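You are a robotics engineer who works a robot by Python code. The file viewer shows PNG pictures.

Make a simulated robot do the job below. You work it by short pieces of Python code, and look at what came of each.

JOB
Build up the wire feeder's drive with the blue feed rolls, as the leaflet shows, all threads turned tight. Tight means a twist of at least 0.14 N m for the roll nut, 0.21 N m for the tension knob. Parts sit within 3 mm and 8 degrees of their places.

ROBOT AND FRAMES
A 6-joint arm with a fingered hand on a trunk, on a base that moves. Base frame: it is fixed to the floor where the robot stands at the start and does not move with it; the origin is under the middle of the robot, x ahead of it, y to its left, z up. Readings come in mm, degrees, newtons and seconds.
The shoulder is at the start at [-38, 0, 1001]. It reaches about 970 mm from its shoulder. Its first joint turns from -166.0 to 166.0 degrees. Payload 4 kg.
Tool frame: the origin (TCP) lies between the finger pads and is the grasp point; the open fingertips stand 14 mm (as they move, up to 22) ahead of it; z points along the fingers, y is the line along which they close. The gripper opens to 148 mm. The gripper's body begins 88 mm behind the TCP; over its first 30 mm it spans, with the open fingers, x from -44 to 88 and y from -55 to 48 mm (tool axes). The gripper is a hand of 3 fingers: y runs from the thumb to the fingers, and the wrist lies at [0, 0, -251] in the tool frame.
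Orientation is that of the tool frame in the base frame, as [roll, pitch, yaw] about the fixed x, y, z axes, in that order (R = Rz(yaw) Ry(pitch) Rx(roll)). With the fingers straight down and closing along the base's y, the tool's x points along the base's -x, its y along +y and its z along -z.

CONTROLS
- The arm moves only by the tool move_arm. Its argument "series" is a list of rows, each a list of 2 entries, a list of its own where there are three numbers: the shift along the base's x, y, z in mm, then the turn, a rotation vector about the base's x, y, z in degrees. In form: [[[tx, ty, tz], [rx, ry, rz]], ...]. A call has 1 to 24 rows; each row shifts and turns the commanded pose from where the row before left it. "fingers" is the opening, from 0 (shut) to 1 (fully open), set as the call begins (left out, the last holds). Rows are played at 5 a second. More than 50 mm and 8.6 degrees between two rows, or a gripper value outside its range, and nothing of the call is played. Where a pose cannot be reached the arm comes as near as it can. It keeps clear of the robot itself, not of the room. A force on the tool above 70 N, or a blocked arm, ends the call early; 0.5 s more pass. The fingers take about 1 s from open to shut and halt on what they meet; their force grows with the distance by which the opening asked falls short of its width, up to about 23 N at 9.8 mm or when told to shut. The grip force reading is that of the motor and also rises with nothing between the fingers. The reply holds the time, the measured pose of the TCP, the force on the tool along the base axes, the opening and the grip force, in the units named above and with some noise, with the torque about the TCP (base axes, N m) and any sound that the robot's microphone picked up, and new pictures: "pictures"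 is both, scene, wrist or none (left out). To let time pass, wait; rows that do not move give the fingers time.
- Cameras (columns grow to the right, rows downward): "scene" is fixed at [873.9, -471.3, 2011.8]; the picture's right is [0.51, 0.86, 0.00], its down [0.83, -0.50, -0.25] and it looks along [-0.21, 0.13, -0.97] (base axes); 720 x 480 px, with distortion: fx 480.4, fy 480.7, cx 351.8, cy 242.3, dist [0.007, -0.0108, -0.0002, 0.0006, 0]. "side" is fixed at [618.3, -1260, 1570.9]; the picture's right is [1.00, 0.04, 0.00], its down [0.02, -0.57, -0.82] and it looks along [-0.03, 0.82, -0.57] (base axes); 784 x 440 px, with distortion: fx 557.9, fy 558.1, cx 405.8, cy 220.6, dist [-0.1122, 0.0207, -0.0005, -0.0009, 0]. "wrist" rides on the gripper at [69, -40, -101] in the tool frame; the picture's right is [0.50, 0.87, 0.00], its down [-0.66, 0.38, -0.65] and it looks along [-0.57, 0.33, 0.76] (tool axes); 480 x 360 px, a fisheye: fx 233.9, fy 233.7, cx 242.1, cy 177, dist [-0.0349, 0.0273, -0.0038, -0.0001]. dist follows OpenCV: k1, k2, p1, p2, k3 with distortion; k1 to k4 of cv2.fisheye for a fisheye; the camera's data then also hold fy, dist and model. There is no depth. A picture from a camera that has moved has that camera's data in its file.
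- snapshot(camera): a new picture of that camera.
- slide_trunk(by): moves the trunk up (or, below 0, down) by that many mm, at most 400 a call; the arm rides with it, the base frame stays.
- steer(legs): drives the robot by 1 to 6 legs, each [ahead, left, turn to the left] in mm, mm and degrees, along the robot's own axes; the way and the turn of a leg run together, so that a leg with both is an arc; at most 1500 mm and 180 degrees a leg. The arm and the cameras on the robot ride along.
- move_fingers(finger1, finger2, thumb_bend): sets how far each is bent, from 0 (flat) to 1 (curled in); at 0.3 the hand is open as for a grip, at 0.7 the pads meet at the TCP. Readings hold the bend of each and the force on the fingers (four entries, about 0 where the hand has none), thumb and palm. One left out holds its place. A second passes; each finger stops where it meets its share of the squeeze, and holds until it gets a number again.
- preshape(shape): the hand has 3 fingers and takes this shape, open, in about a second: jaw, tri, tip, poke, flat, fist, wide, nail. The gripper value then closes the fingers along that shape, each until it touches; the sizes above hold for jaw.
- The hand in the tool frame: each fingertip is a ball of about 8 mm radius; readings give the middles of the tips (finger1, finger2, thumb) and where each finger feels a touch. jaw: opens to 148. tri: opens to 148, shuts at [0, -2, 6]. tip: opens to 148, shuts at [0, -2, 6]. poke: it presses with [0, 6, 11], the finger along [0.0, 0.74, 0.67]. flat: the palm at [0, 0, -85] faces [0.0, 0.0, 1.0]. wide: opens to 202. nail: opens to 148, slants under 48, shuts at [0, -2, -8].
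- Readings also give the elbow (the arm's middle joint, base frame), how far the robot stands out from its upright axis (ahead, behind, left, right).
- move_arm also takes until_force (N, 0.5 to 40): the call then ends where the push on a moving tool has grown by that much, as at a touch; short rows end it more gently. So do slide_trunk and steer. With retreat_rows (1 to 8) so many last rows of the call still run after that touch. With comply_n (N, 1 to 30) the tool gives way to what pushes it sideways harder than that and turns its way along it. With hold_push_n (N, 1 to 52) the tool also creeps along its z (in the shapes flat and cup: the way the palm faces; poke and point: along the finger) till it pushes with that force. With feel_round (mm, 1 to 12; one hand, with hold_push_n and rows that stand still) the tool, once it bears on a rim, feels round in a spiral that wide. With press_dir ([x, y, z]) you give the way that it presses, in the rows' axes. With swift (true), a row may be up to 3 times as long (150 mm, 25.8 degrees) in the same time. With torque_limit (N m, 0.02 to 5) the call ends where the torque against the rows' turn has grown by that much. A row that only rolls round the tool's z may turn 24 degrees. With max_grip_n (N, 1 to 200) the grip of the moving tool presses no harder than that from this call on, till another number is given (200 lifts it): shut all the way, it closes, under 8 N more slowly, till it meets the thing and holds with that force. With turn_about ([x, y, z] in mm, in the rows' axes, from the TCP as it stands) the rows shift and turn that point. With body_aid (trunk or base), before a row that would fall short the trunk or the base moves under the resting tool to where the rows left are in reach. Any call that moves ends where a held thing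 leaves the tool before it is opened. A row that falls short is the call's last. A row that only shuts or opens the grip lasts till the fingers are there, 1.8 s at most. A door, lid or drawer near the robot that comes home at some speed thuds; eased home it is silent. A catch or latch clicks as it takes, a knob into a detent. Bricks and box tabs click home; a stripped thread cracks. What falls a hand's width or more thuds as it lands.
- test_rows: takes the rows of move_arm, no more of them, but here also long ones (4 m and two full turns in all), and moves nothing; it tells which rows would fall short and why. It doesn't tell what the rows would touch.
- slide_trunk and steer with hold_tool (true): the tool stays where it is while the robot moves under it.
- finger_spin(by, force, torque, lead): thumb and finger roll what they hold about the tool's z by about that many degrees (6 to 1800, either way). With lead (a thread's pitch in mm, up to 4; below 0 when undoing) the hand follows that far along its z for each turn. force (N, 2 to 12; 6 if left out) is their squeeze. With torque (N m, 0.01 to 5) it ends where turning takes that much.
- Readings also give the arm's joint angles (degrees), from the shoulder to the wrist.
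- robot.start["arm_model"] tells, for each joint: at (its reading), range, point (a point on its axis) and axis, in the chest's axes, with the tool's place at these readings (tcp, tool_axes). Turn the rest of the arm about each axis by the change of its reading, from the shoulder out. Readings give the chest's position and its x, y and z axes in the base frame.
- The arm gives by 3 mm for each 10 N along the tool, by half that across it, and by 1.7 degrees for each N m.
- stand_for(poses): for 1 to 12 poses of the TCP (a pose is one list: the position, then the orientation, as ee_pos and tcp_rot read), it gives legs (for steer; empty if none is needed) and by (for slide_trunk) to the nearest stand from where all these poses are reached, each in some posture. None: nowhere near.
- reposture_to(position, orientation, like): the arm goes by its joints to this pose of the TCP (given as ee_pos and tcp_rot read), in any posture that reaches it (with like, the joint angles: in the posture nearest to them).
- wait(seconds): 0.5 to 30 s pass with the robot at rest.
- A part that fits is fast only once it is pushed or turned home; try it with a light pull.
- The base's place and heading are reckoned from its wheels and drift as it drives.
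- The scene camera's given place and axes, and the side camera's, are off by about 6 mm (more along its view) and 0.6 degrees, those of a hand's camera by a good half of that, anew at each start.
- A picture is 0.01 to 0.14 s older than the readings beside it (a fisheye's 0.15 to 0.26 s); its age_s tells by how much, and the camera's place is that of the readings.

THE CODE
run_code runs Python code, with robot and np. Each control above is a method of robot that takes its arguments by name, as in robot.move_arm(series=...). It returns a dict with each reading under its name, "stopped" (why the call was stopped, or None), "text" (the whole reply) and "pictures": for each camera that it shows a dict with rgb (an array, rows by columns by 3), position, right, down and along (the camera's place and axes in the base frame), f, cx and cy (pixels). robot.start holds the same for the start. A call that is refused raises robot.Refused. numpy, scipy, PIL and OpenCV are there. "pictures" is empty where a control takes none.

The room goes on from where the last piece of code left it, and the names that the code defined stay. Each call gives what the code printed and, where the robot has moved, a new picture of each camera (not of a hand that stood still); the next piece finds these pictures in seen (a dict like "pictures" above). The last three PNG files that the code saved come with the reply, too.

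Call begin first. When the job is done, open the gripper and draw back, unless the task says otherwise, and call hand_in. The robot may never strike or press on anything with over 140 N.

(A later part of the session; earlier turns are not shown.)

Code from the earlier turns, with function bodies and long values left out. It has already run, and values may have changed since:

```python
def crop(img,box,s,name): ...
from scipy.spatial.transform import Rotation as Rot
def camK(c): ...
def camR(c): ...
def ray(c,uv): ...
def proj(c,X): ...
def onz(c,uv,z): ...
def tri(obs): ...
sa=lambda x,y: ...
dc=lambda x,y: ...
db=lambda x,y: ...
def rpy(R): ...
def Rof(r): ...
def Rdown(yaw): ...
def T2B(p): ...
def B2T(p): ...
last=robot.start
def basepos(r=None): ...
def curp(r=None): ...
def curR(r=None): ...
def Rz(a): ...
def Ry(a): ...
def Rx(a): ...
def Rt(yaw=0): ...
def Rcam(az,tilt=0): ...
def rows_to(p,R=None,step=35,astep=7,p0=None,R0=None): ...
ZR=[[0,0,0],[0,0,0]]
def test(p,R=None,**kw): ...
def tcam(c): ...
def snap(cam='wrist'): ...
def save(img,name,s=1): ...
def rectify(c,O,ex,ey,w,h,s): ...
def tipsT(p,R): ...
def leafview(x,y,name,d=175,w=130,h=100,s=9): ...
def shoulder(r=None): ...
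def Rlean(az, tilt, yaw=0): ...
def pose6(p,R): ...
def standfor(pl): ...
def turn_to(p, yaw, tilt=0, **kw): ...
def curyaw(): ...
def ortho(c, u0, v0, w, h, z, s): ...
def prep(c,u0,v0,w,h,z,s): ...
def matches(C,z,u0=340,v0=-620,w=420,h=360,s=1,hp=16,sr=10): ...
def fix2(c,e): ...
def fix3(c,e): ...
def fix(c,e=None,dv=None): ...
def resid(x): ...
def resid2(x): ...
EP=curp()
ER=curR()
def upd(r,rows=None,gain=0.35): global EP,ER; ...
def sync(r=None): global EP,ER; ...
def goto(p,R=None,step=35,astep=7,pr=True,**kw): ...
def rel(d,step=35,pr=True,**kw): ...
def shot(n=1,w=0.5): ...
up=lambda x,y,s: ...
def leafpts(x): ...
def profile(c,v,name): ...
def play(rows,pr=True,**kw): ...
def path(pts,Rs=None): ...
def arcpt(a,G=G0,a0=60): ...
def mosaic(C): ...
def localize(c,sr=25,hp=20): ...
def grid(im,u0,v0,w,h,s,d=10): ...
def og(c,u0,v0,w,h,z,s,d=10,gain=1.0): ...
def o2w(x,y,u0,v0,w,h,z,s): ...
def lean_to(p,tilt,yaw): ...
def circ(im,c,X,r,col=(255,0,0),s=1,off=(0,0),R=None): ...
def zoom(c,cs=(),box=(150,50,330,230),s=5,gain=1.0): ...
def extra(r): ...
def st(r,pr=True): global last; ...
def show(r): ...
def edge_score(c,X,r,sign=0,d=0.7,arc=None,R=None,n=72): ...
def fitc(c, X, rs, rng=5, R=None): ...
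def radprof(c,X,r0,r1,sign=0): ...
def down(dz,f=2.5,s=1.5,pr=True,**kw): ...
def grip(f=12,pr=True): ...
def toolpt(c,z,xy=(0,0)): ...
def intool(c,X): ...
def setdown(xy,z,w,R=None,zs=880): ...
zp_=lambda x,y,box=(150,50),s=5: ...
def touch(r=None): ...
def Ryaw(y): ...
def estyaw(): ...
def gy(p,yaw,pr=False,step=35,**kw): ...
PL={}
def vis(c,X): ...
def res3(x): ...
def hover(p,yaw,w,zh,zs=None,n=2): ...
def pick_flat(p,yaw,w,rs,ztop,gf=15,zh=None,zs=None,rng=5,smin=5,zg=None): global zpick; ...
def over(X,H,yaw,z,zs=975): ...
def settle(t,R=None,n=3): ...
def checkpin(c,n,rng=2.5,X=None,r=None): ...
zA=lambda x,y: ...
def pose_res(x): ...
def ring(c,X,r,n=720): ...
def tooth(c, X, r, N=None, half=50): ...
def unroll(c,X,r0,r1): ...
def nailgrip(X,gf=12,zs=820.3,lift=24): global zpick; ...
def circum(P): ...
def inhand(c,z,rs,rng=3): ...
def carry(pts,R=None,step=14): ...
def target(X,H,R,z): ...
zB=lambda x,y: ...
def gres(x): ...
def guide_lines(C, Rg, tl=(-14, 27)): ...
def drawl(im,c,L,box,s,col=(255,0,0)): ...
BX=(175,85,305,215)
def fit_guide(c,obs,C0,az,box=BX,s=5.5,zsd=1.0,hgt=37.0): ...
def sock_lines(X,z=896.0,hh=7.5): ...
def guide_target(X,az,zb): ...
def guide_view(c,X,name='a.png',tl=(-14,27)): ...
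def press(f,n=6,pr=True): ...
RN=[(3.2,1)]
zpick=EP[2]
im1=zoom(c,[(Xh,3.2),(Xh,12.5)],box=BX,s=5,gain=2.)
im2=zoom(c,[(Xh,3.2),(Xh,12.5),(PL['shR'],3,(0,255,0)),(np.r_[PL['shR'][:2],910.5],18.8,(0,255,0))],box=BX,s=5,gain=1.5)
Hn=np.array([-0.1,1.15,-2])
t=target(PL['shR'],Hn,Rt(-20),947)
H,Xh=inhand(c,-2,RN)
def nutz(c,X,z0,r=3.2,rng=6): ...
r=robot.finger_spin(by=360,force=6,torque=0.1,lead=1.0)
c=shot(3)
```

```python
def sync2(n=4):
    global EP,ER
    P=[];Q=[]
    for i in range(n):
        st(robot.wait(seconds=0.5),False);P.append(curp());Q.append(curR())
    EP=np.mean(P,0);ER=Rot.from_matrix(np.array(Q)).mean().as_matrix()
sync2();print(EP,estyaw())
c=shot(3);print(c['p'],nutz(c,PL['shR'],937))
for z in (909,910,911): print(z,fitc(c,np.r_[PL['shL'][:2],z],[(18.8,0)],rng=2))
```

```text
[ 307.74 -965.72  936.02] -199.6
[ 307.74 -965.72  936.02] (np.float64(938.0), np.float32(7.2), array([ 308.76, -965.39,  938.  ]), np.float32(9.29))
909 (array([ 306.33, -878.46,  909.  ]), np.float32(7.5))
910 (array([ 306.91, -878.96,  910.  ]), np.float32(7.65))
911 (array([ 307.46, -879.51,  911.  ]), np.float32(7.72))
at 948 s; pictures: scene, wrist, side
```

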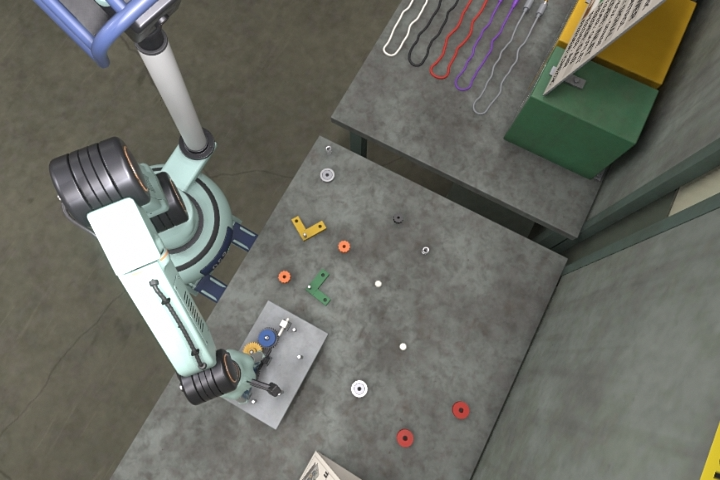

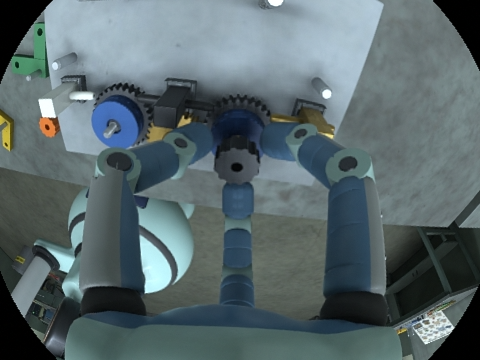

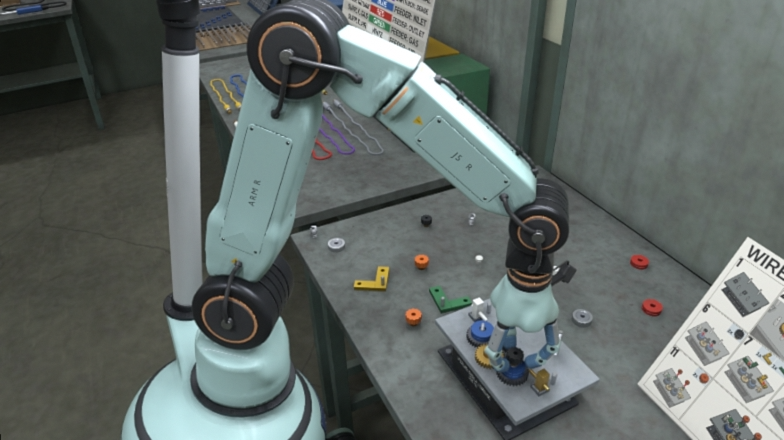

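```python
r=robot.finger_spin(by=1800,force=6,torque=0.1,lead=1.0);print(r['text']);st(r,False)
sync2();print(EP,estyaw())
c=shot(3);print(c['p'],nutz(c,PL['shR'],934))
save(zoom(c,[(np.r_[PL['shR'][:2],910.5],18.8,(0,255,0))],box=BX,s=6,gain=1.8),'a.png')
```

```text
t: 1021.5
ee_pos: [756.2, -676.2, 930.1]
tcp_rot: [-179.6, 1.0, 13.1]
wrist_force: [0.4, -0.2, 0.1]
mean force: [-0.04, -0.04, 0.03]
ft_torque: [0.01, 0.0, 0.0]
gripper_width: 27.3
grip_force: 0.1
shape: tip
bend: [0.62, 0.62, 0.63]
finger forces: [0.0, 0.1, 0.0, 0.0, 0.0, 0.1]
fingertips: [[20.1, 11.1, 5.6], [-18.8, 11.0, 6.0], [-0.3, -22.5, 5.5]]
joint angles: [35.4, 4.0, 0.0, 118.3, 8.2, 50.2, 67.8]
elbow: [479.9, -636.2, 1379.0]
trunk travel left (down, up): [-175.0, 142.0]
robot x, y, heading: [387.3, -648.9, 31.5]
stands out: [408.0, 313.0, 353.0, 277.0]
chest position: [330.7, -682.7, 1030.7]
chest axes: [[0.8397, 0.5097, -0.1874], [-0.5189, 0.8548, 0.0], [0.1602, 0.0972, 0.9823]]
fingers rolled: 1131.0
strokes: 8
stopped: the twist at the wrist rose to the torque asked for
[ 308.37 -966.43  930.1 ] -197.39999999999998
[ 308.37 -966.43  930.1 ] (np.float64(933.8), np.float32(9.0), array([ 309.01, -966.53,  933.8 ]), np.float32(9.07))
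at 1024 s; pictures: scene, wrist, side, a.png
```

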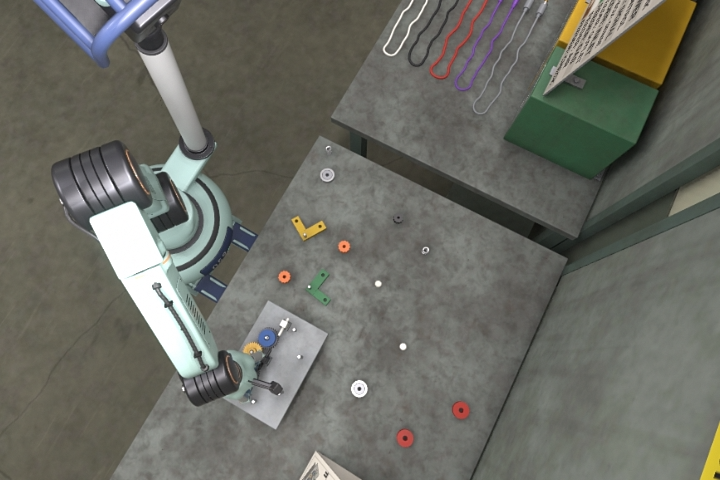

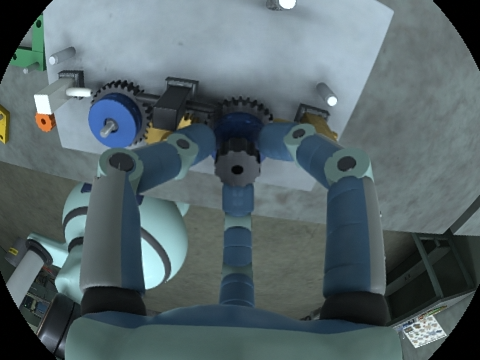

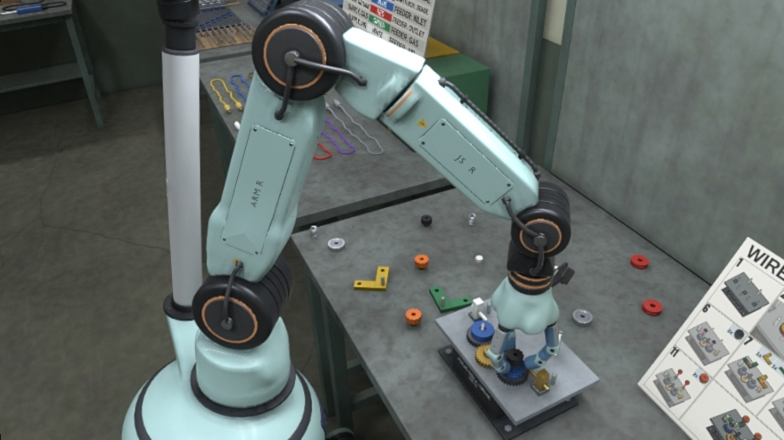

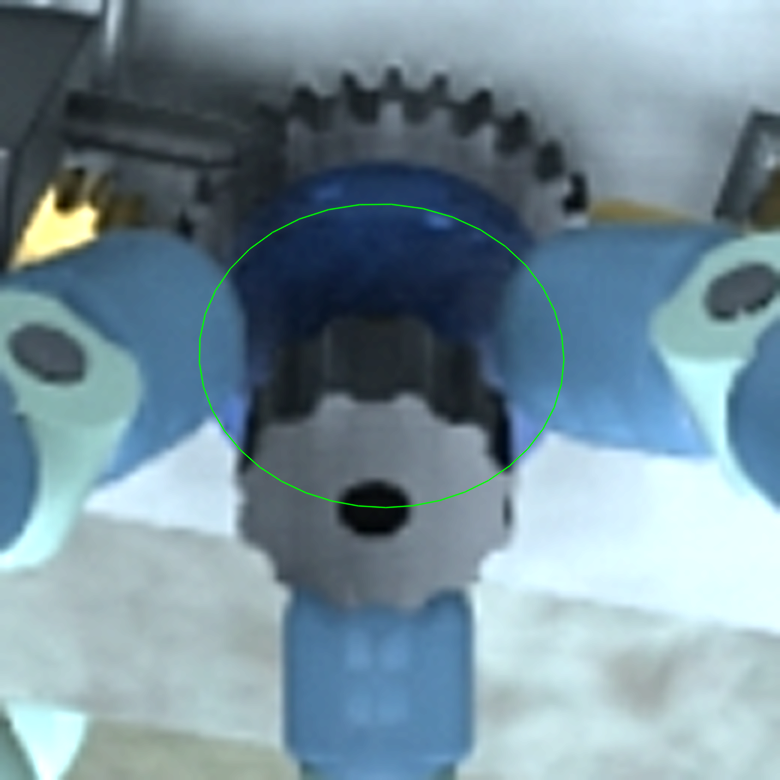

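```python
def mz(n=3):
    M=[];F=[]
    for i in range(n):
        r=st(robot.wait(seconds=0.5),False);M.append(B2T(r['ft_torque']));F.append(B2T(r['mean force']))
    return np.mean(M,0),np.mean(F,0)
def turn(d,pr=False,n=1,**kw):
    r=play([[[0,0,0],[0,0,d/n]]]*n,pr=pr,**kw);return r
play([ZR]*2,fingers=32/148,pr=False)
goto([308.6,-966.3,932.0],Rt(-197),step=2,pr=False)
M0,F0=mz(5);print('zero',M0,F0)
grip(15);M,F=mz();print(M,F,touch())
a=0
for i in range(14):
    r=turn(-2);a+=2
    M,F=mz(3);print(a,(M-M0).round(3),F.round(1),last['finger forces'],last['fingertips'],extra(r))
    if r['stopped'] or abs(M[2]-M0[2])>0.185: break
```

```text
zero [-0.01 -0.   -0.  ] [-0.    0.05  0.09]
grip w 19.8 g 14.9 ff [13.8, 13.2, 0.0, 0.0, 14.9, 0.0] tips [[15.8, 8.7, 6.2], [-14.7, 9.3, 6.0], [0.4, -17.0, 5.9]] F [0.3 0.8 0. ]
[ 0.03 -0.01  0.04] [-0.24  1.01  0.49] ['touch: [[11.7, 7.0, 4.7], [-11.7, 5.9, 6.3], [0.9, -13.0, 5.4]]']
2 [0.03 0.02 0.13] [-0.3 -0.1 -0.1] [14.6, 14.2, 0.1, 0.0, 15.3, 0.1] [[15.8, 8.7, 6.2], [-15.5, 9.3, 5.5], [-0.3, -17.7, 6.7]] []
4 [0.04 0.01 0.19] [-0.4  0.3  0.1] [14.6, 14.5, 0.0, 0.0, 15.5, 0.0] [[15.4, 9.3, 4.9], [-15.5, 9.3, 5.5], [-0.3, -17.7, 6.7]] []
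at 1035 s; pictures: scene, wrist, side
```

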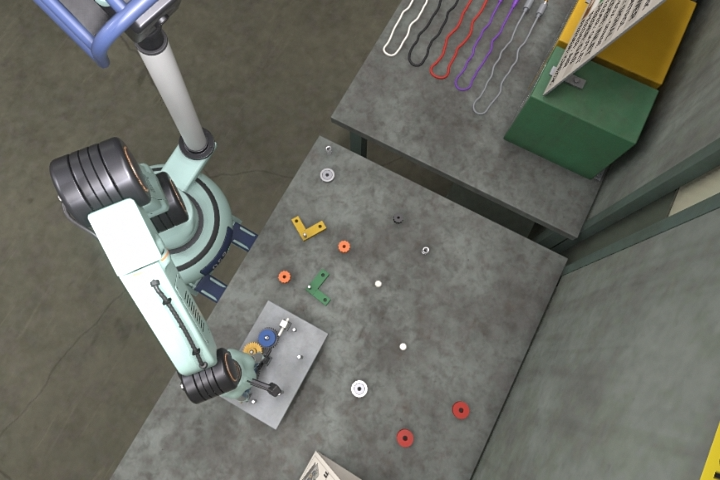

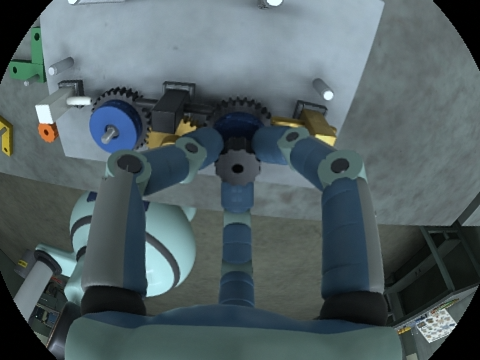

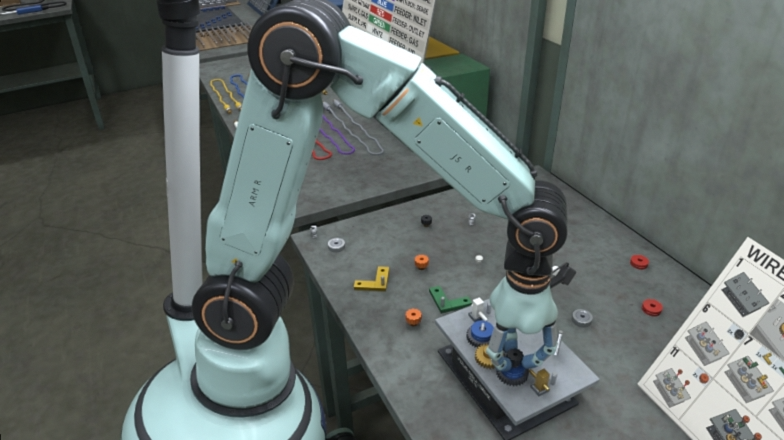

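```python
print(mz(4)[0]-M0)
turn(-1);print(mz(5)[0]-M0,extra(last))
turn(3.5);print(mz(2)[0]-M0)
play([ZR]*3,fingers=36/148,pr=False)
c=shot(3);print(c['p'],nutz(c,PL['shR'],934))
rel([0,0,30],step=8,pr=False)
gy([308,-925,985],-20,fingers=0.55)
c=shot(3)
Xs,s=fitc(c,PL['shL'],[(3,-1)],rng=2);print(Xs,s,fitc(c,np.r_[PL['shL'][:2],911],[(18.8,0)],rng=2))
print(nutz(c,PL['shR'],934))
box2=(130,30,350,200)
save(zoom(c,[(PL['shL'],3),(np.r_[PL['shL'][:2],911],18.8,(0,255,0)),(np.r_[PL['shR'][:2],933.8],12.5)],box=box2,s=5,gain=1.2),'a.png')
```

```text
[0.04 0.   0.19]
[0.03 0.01 0.19] []
[0.05 0.   0.13]
[ 308.45 -965.49  932.13] (np.float64(933.5), np.float32(8.5), array([ 308.85, -965.73,  933.5 ]), np.float32(9.5))
[ 306.91 -881.85  922.34] 8.35 (array([ 308.43, -881.27,  911.  ]), np.float32(5.8))
(np.float64(933.8), np.float32(7.9), array([ 308.76, -966.74,  933.8 ]), np.float32(8.23))
at 1051 s; pictures: scene, wrist, side, a.png
```

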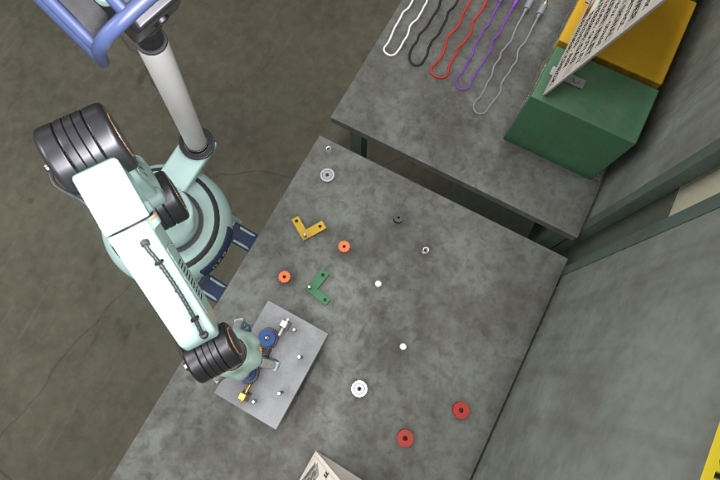

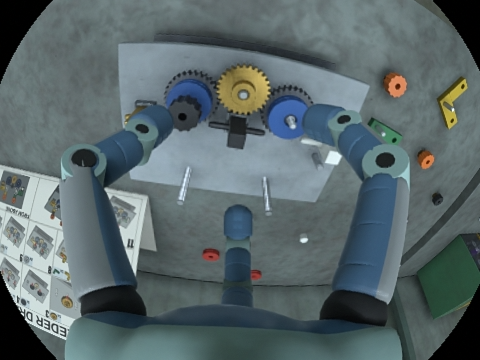

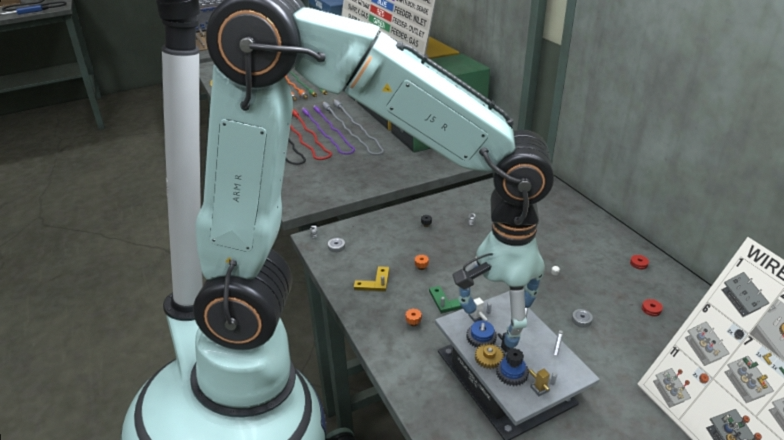

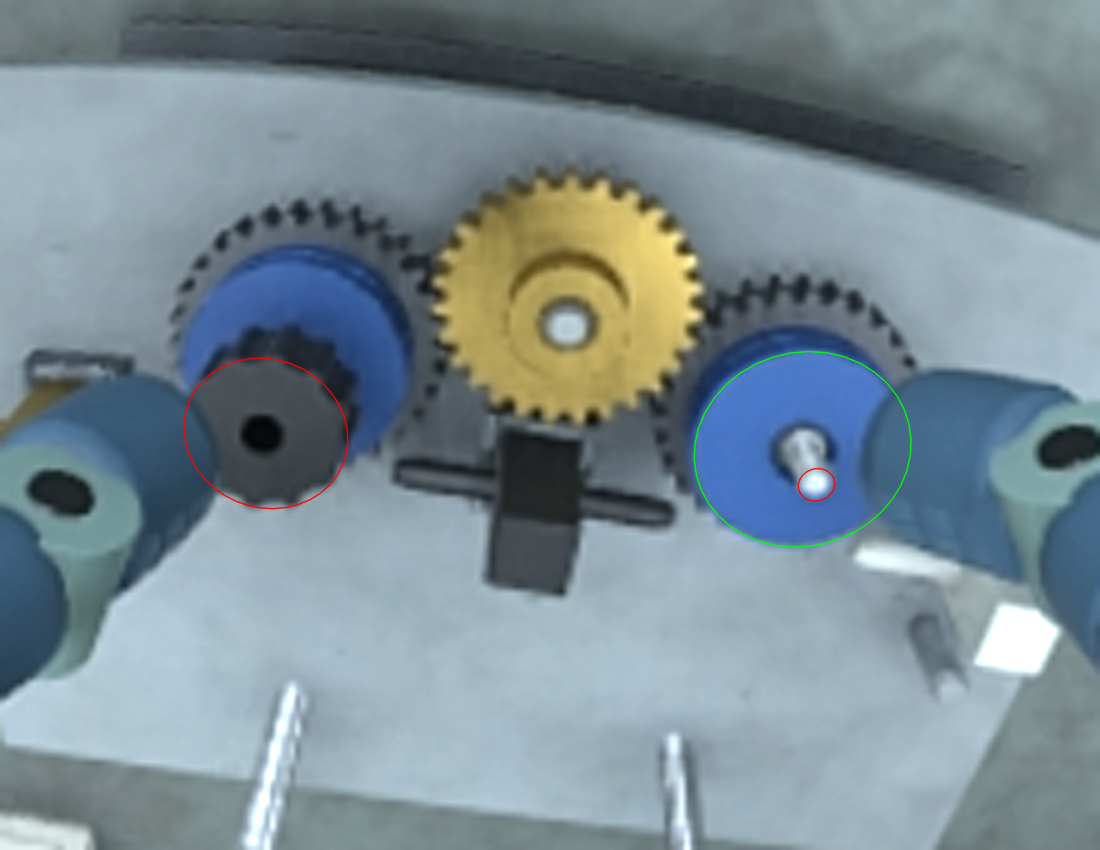

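```python
c=hover([435,-464],-20,40,870,zs=985,n=3)
X,s=fitc(c,[435,-464,842.5],RN,rng=9);print(X,s)
save(zoom(c,[(X,3.2),(X,12.5)],s=5,gain=2.),'a.png')
```

```text
[ 432.35 -466.57  842.5 ] 6.11
at 1056 s; pictures: scene, wrist, side, a.png
```

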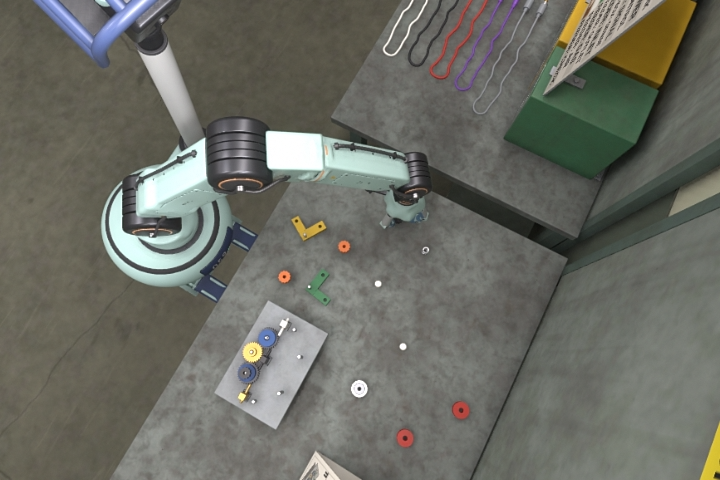

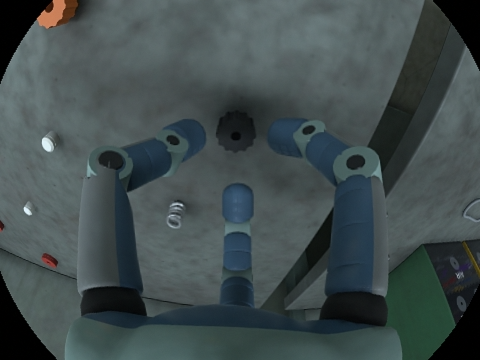

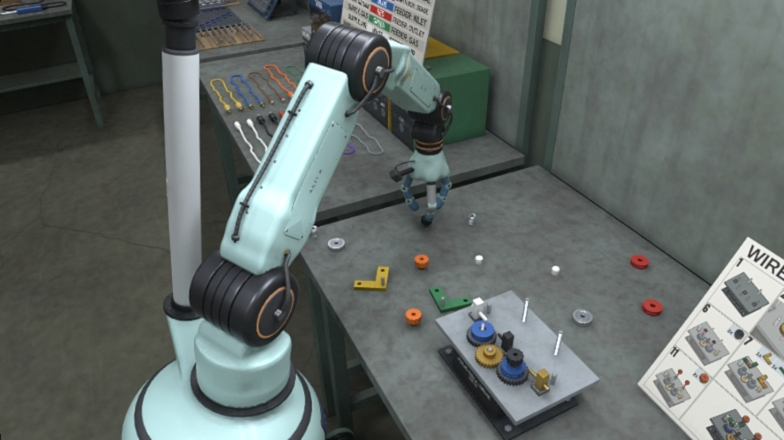

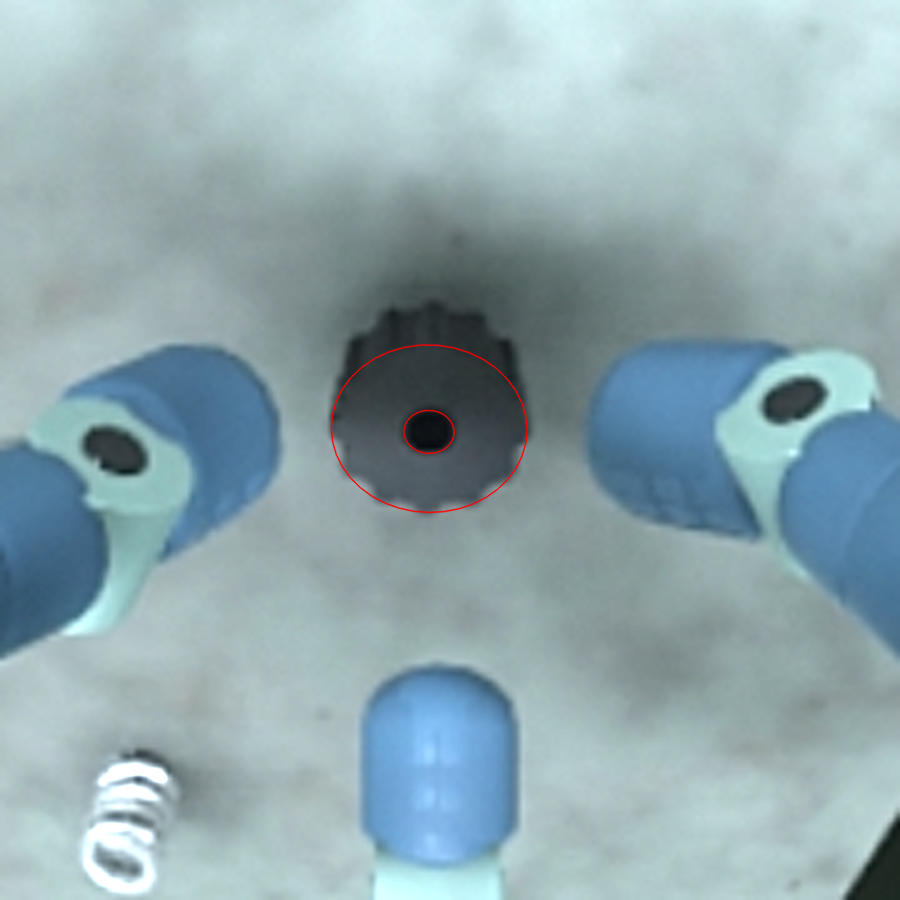

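```python
goto([X[0],X[1],855],Rt(-20),step=6,pr=False,fingers=36/148)
goto([X[0],X[1],841],step=4,until_force=3)
zpick=EP[2]
grip(10);print(touch())
rel([0,0,28],step=7,pr=False)
c=shot(3);H,Xh=inhand(c,zpick-842.9,RN);print(touch(),last['finger forces'])
im1=zoom(c,[(Xh,3.2),(Xh,12.5)],box=BX,s=5,gain=2.)
t=target(PL['shL'],H,Rt(-20),965)
ok=carry([[EP[0],EP[1],985],[t[0],t[1],985],t],Rt(-20),step=18)
sync2(3)
c=shot(3);H,Xh=inhand(c,zpick-842.9,RN);print(touch(),last['finger forces'])
print(fitc(c,np.r_[PL['shL'][:2],911],[(18.8,0)],rng=2),fitc(c,PL['shL'],[(3,0)],rng=1.6),nutz(c,PL['shR'],934))
im2=zoom(c,[(Xh,3.2),(Xh,12.5),(PL['shL'],3,(0,255,0)),(np.r_[PL['shL'][:2],911],18.8,(0,255,0))],box=BX,s=5,gain=1.5)
save(np.hstack([im1,im2]),'a.png')
```

```text
t1058 P [ 432.5 -466.9  841.5] E [ 432.4 -466.7  841.2] F [ 0.2 -0.  -0.2] M [-0.04  0.01  0.01] w 33.2 ff [0.0, 0.0, 0.0, 0.0, 0.1, 0.0] 
grip w 19.7 g 9.9 ff [9.2, 9.6, 0.1, 0.0, 9.8, 0.0] tips [[16.1, 9.4, 4.5], [-16.4, 10.0, 6.1], [0.5, -15.6, 6.2]] F [0.1 0.1 0.2]
['touch: [[11.9, 5.5, 4.8], [-10.6, 6.5, 6.7], [-0.2, -11.1, 5.3]]']
in hand [ 0.28  1.25 -1.72] score 6.0 tips centre [-0.29  2.26] 17.87587514162306
['touch: [[11.9, 5.6, 4.9], [-11.6, 7.6, 6.4], [-0.4, -11.9, 6.7]]'] [9.2, 9.7, 0.1, 0.1, 9.7, 0.1]
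in hand [-0.03  0.86 -1.72] score 6.8 tips centre [0.41 0.79] 17.898435796116996
['touch: [[12.3, 6.2, 4.5], [-11.1, 7.0, 4.9], [-0.8, -11.5, 5.5]]'] [9.6, 10.0, 0.0, 0.2, 9.7, 0.0]
(array([ 306.66, -881.11,  911.  ]), np.float32(4.84)) (array([ 307.55, -880.55,  922.34]), np.float32(6.05)) (np.float64(933.9), np.float32(6.5), array([ 309.73, -965.56,  933.9 ]), np.float32(8.84))
at 1073 s; pictures: scene, wrist, side, a.png
```

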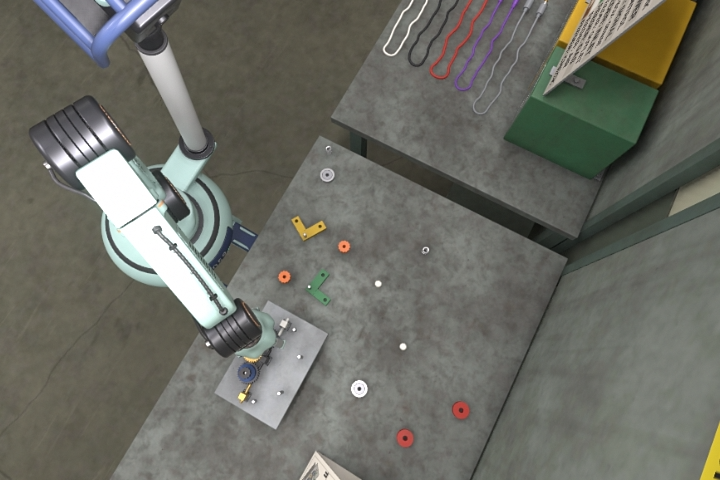

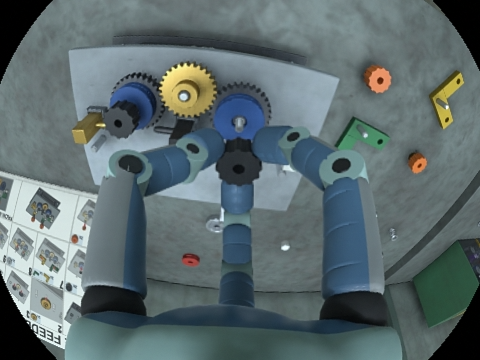

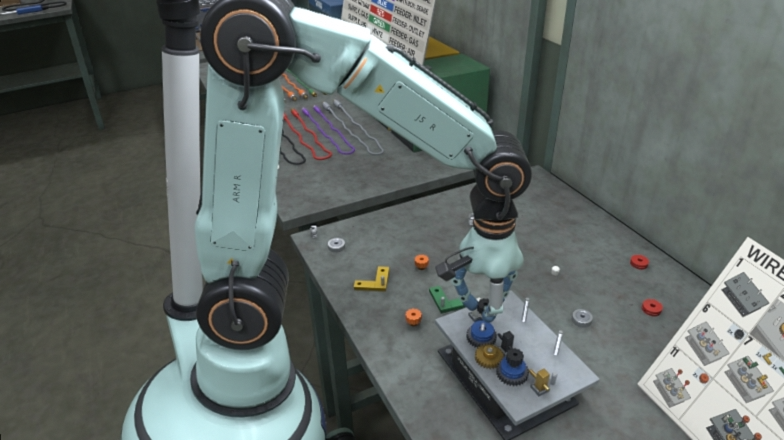

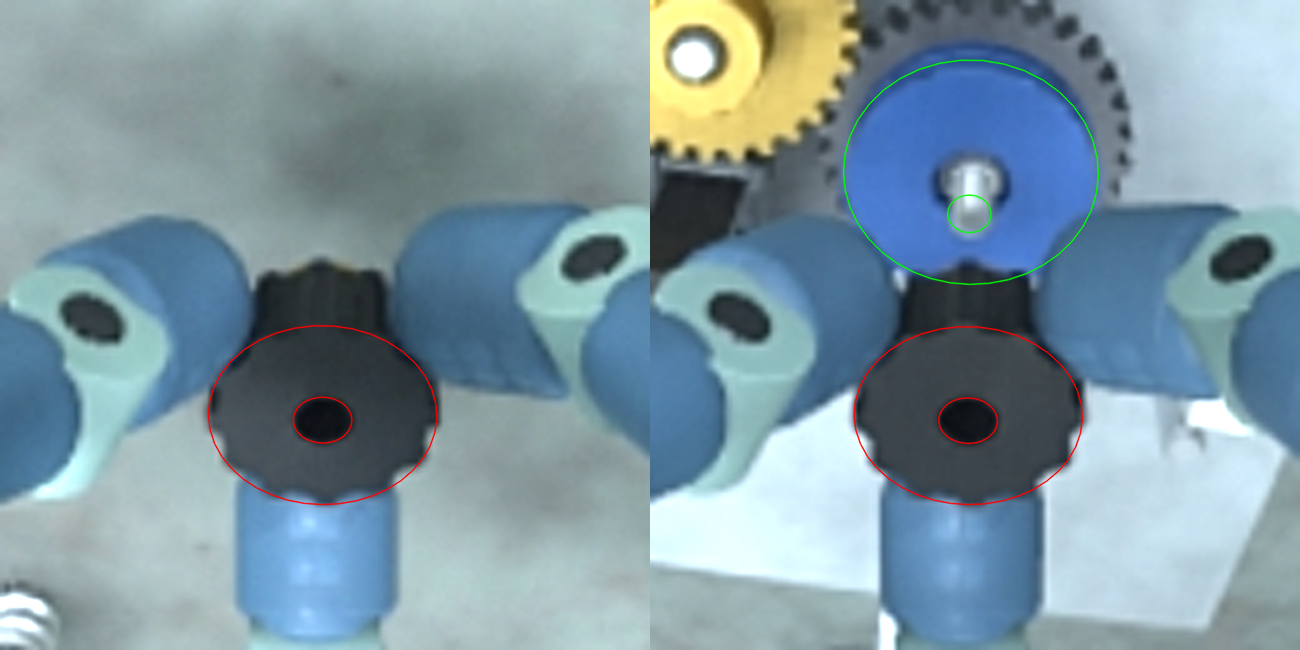

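```python
print(EP)
t=target(PL['shL']+[0.4,-0.1,0],H,Rt(-20),947);goto(t,Rt(-20),step=6)
r=play([[[0,0,-0.6],[0,0,0]]]*22,until_force=2.5,comply_n=1.5)
sync2(2);c=shot(3);print(EP,mz(2),nutz(c,PL['shL'],939));H,Xh=inhand(c,-1.7,RN)
save(zoom(c,[(Xh,3.2),(Xh,12.5),(PL['shL'],3,(0,255,0)),(np.r_[PL['shL'][:2],911],18.8,(0,255,0))],box=BX,s=6,gain=1.8),'a.png')
```

```text
[ 309.75 -880.55  964.3 ]
t1074 P [ 307.9 -882.   947.8] E [ 308.3 -881.7  947.3] F [ 0.4 -0.  -0.5] M [-0.01  0.01 -0.02] w 21.2 ff [9.5, 10.0, 0.0, 0.1, 9.7, 0.0] 
t1078 P [ 306.6 -880.9  937.7] E [ 308.3 -881.7  937.7] F [ 2.   2.2 -1.4] M [ 0.02 -0.06 -0.02] w 20.6 ff [9.5, 10.3, 0.0, 0.0, 8.2, 0.0] ["stopped in row 19: the force on the tool changed by as much as was asked; the commanded pose now lies on the row's line, as far along as the tool got"]
[ 306.63 -880.92  937.7 ] (array([ 0.  , -0.04,  0.01]), array([ 1.87,  1.9 , -0.95])) (np.float64(938.3), np.float32(4.2), array([ 308.18, -879.29,  938.3 ]), np.float32(6.54))
in hand [-0.19  1.59 -1.7 ] score 6.6 tips centre [0.3  1.65] 18.161610893469913
at 1080 s; pictures: scene, wrist, side, a.png
```

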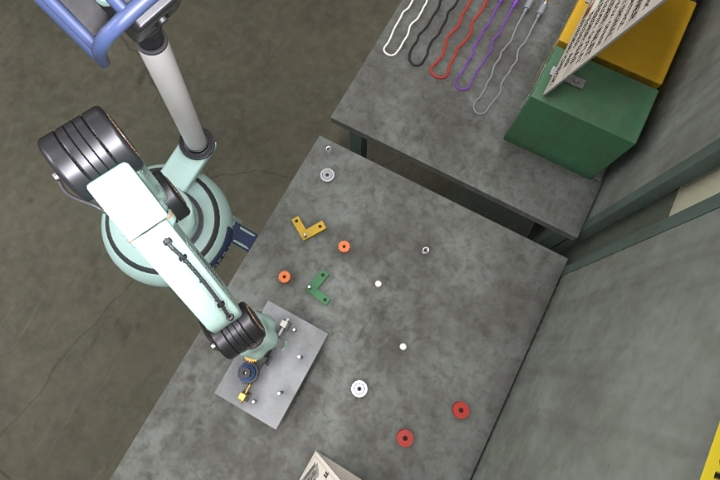

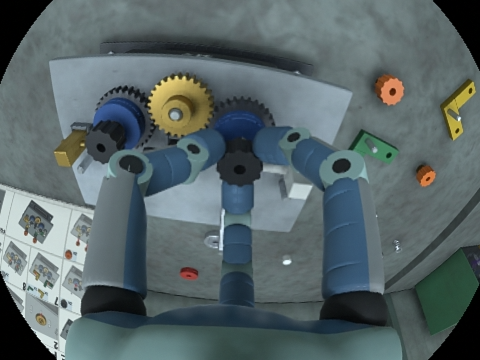

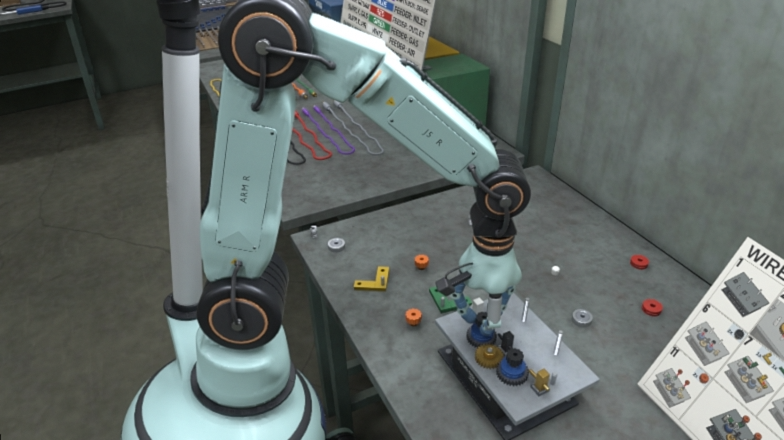

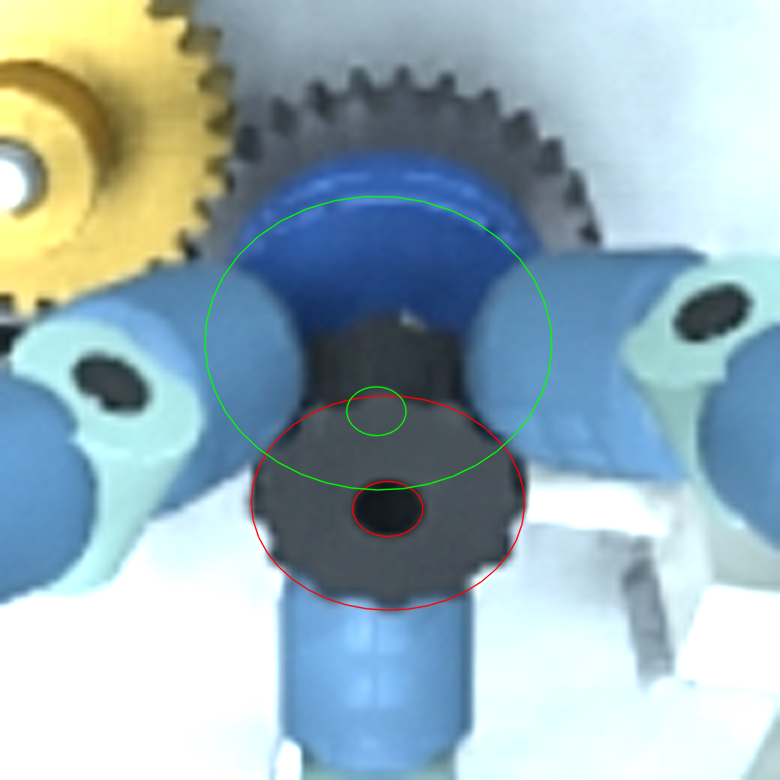

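```python
rel([0.5,0.5,-0.3],pr=False);print(mz(2))
r=robot.finger_spin(by=1800,force=6,torque=0.1,lead=1.25);st(r,False);print(extra(r),r['joint angles'])
sync2();print(EP,estyaw())
c=shot(3);print(c['p'],nutz(c,PL['shL'],934))
save(zoom(c,[(np.r_[PL['shL'][:2],910.5],18.8,(0,255,0))],box=BX,s=6,gain=1.8),'a.png')
```

```text
(array([-0.04, -0.03, -0.02]), array([-0.03,  0.49, -0.15]))
  >> ['fingers rolled: 1320.0', 'strokes: 8']
['fingers rolled: 1320.0', 'strokes: 8'] [23.8, -2.2, 0.0, 125.4, 7.1, 47.8, 142.4]
[ 307.58 -880.09  931.2 ] -259.8
[ 307.58 -880.09  931.2 ] (np.float64(935.5), np.float32(7.1), array([ 308.43, -880.72,  935.5 ]), np.float32(7.09))
at 1153 s; pictures: scene, wrist, side, a.png
```

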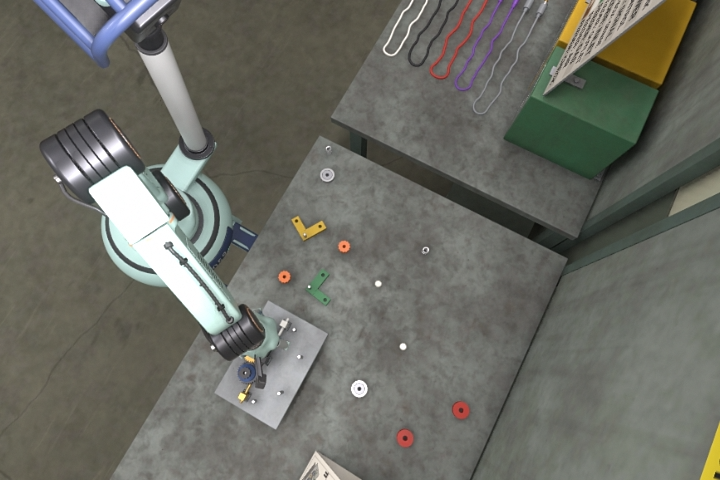

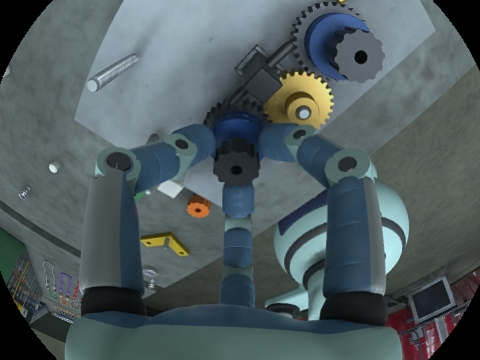

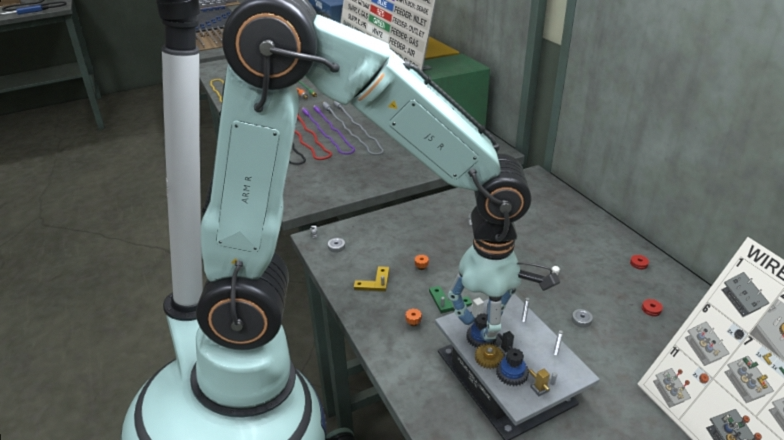

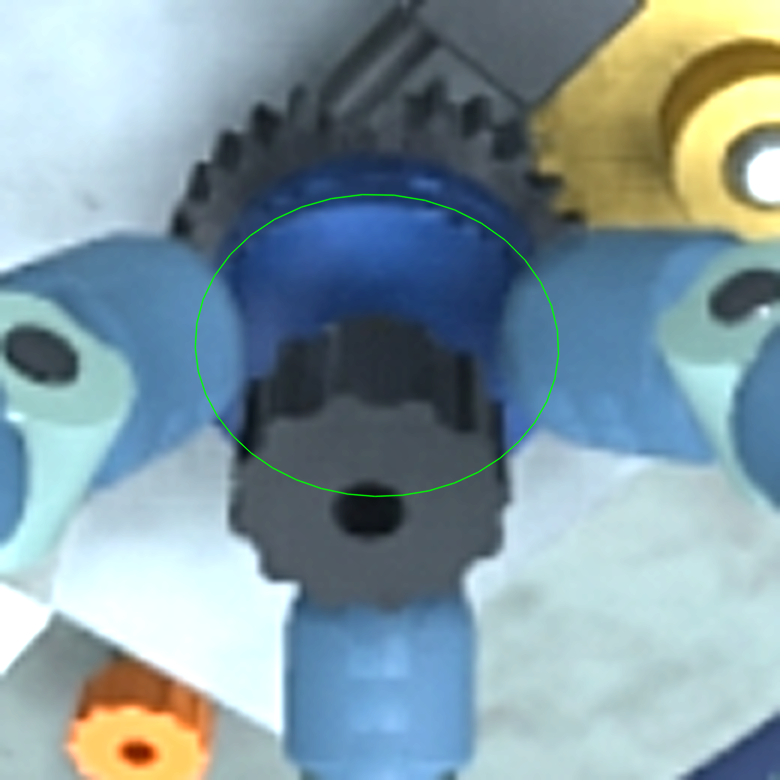

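```python
play([ZR]*2,fingers=36/148,pr=False)
gy([307.9,-880.6,933],-20)
play([ZR]*2,fingers=29/148,pr=False)
r=robot.finger_spin(by=1080,force=6,torque=0.1,lead=1.0);st(r,False);print(extra(r),r['joint angles'])
sync2();print(EP,estyaw())
c=shot(3);print(c['p'],nutz(c,PL['shL'],934),nutz(c,PL['shR'],934))
save(zoom(c,[(np.r_[PL['shL'][:2],910.5],18.8,(0,255,0))],box=BX,s=6,gain=1.8),'a.png')
```

```text
['fingers rolled: 179.0', 'strokes: 3', 'stopped: the twist at the wrist rose to the torque asked for'] [23.1, -2.5, 0.0, 125.6, 5.7, 47.5, 23.7]
[ 308.24 -880.94  931.9 ] -139.5
[ 308.24 -880.94  931.9 ] (np.float64(934.5), np.float32(8.7), array([ 308.1 , -880.56,  934.5 ]), np.float32(8.97)) (np.float64(933.9), np.float32(7.0), array([ 308.47, -966.27,  933.9 ]), np.float32(7.2))
at 1180 s; pictures: scene, wrist, side, a.png
```

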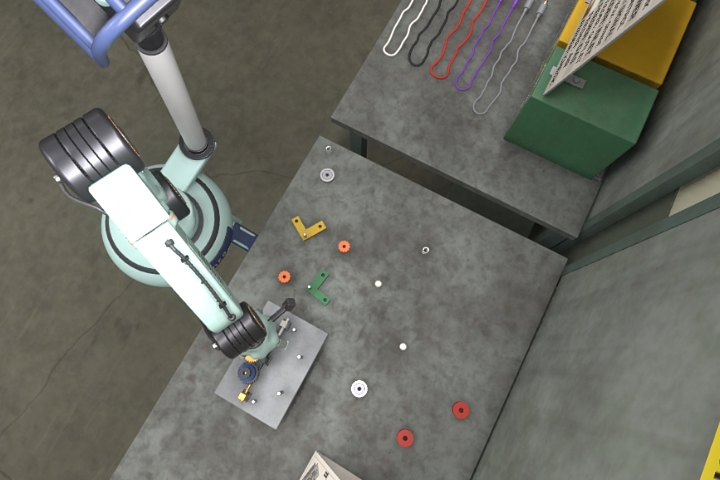

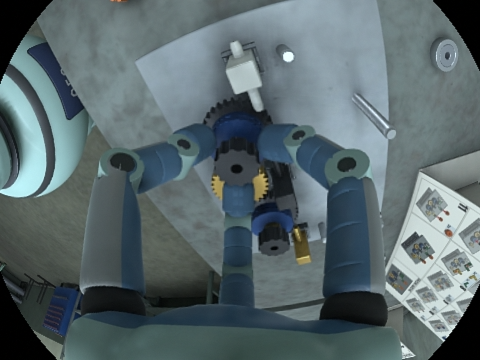

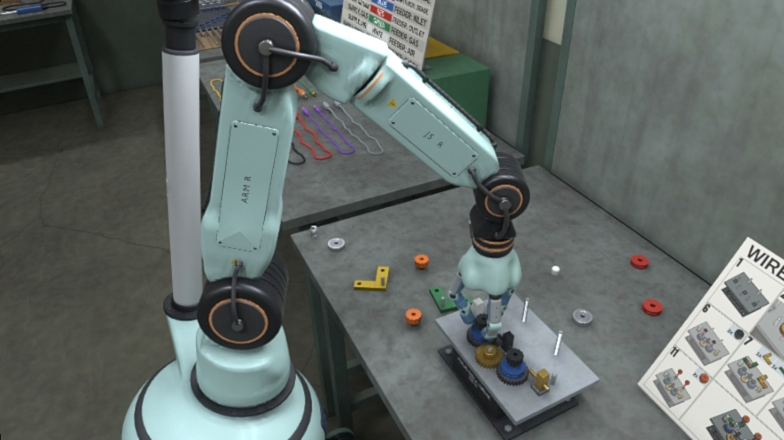

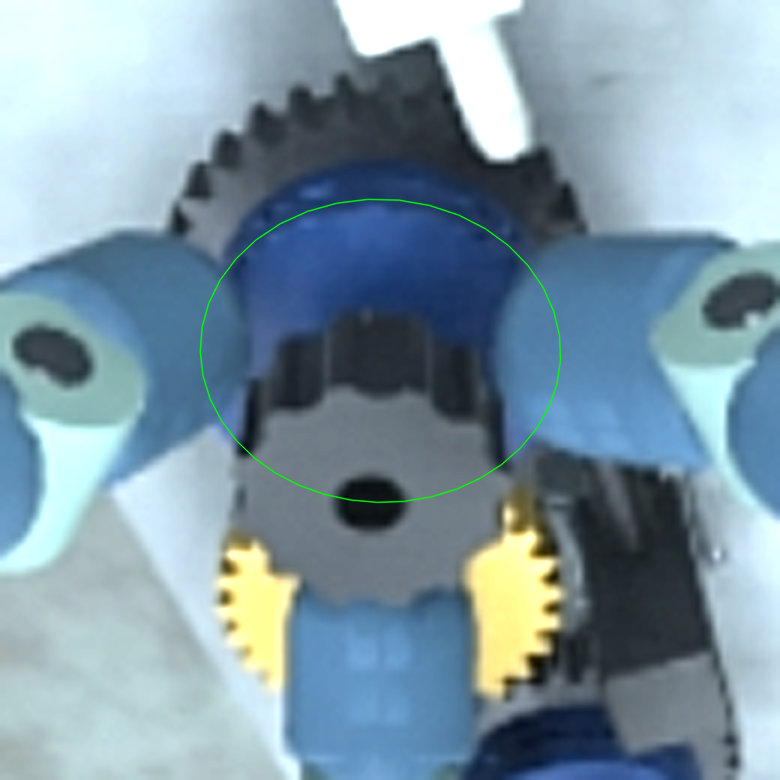

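```python
def tighten(X,z,yaw,goal,gf=15,w=32,nmax=25,da=2):
    play([ZR]*2,fingers=w/148,pr=False)
    o=Rt(yaw)@np.array([0,0.8,0])
    goto([X[0]-o[0],X[1]-o[1],z],Rt(yaw),step=2,pr=False)
    M0,F0=mz(5);print('zero',M0,F0)
    grip(gf);M,F=mz();print(M,F,touch())
    a=0
    for i in range(nmax):
        r=turn(-da);a+=da
        M,F=mz(3);print(a,(M-M0).round(3),F.round(1),last['finger forces'][:5],extra(r))
        if r['stopped'] or abs(M[2]-M0[2])>goal: break
    print('hold',mz(5)[0]-M0)
    return M0
M0=tighten(PL['shL'],932.3,-140,0.195,gf=18)
```

```text
zero [-0.    0.   -0.02] [0.02 0.01 0.1 ]
grip w 23.3 g 18.5 ff [13.5, 13.7, 0.0, 0.0, 12.9, 0.1] tips [[16.3, 9.2, 5.2], [-15.2, 9.3, 4.4], [-0.4, -16.8, 5.1]] F [ 0.1 -0.7 -0.1]
[-0.04  0.01  0.04] [ 0.08 -1.    0.02] ['touch: [[10.9, 6.9, 5.3], [-10.6, 6.1, 5.1], [0.7, -12.4, 5.5]]']
2 [-0.02  0.02  0.14] [-1.8 -1.6 -2.3] [14.6, 17.4, 0.0, 0.0, 15.4] []
4 [-0.01 -0.01  0.22] [-0.9  0.1 -0.1] [16.0, 16.7, 0.1, 0.0, 16.1] []
hold [-0.    0.02  0.24]
at 1194 s; pictures: scene, wrist, side
```

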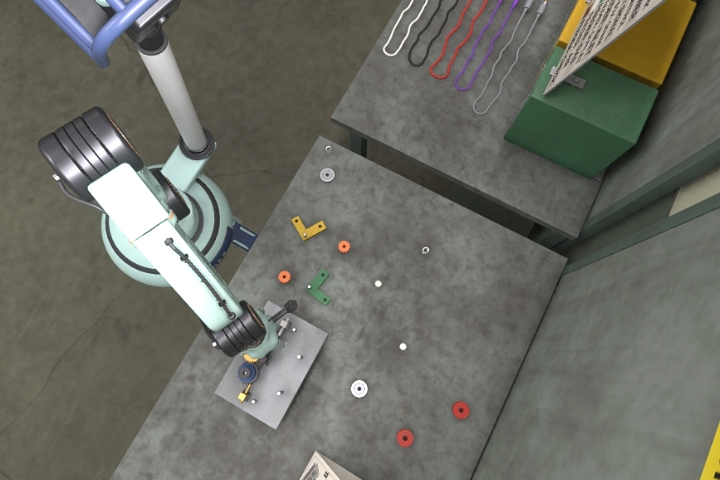

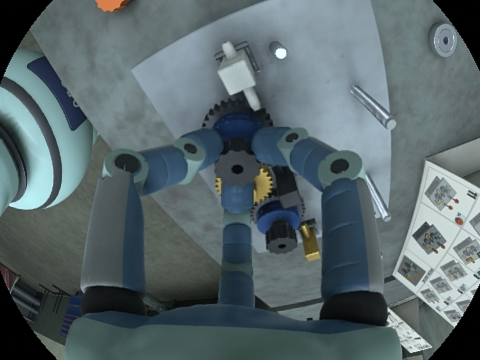

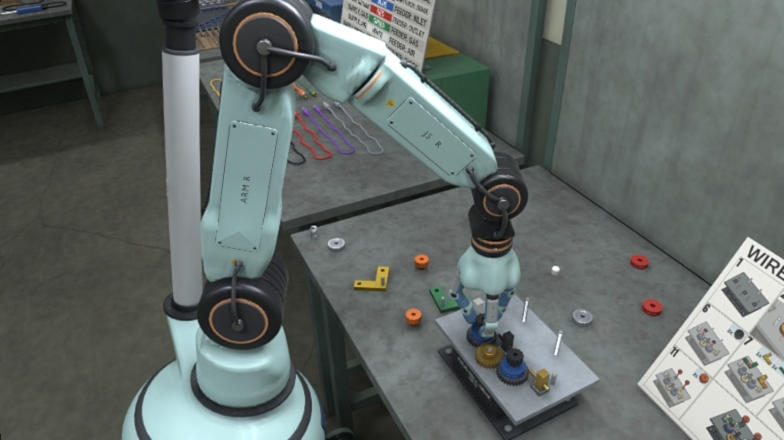

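```python
turn(2.5)
play([ZR]*3,fingers=36/148,pr=False)
rel([0,0,30],step=8,pr=False)
gy([330,-880,985],-20)
gy([335,-715,985],-20)
goto([335,-715,900],Rt(-20),pr=False)
FC={}
for w in (8,20,44):
    play([ZR]*4,fingers=w/148,pr=False);FC[w]=shot(2);print(w,last['fingertips'],last['bend'])
save(np.vstack([zoom(FC[w],box=(80,100,400,220),s=3,gain=1.3) for w in FC]),'a.png')
```

```text
8 [[9.8, 5.7, 5.5], [-10.1, 6.2, 5.0], [-0.8, -12.0, 5.4]] [0.68, 0.68, 0.68]
20 [[16.2, 9.2, 6.7], [-15.6, 9.2, 5.3], [0.0, -18.2, 6.5]] [0.65, 0.65, 0.65]
44 [[26.3, 14.4, 6.0], [-25.7, 14.9, 6.7], [0.9, -29.9, 5.5]] [0.58, 0.58, 0.58]
at 1210 s; pictures: scene, wrist, side, a.png
```

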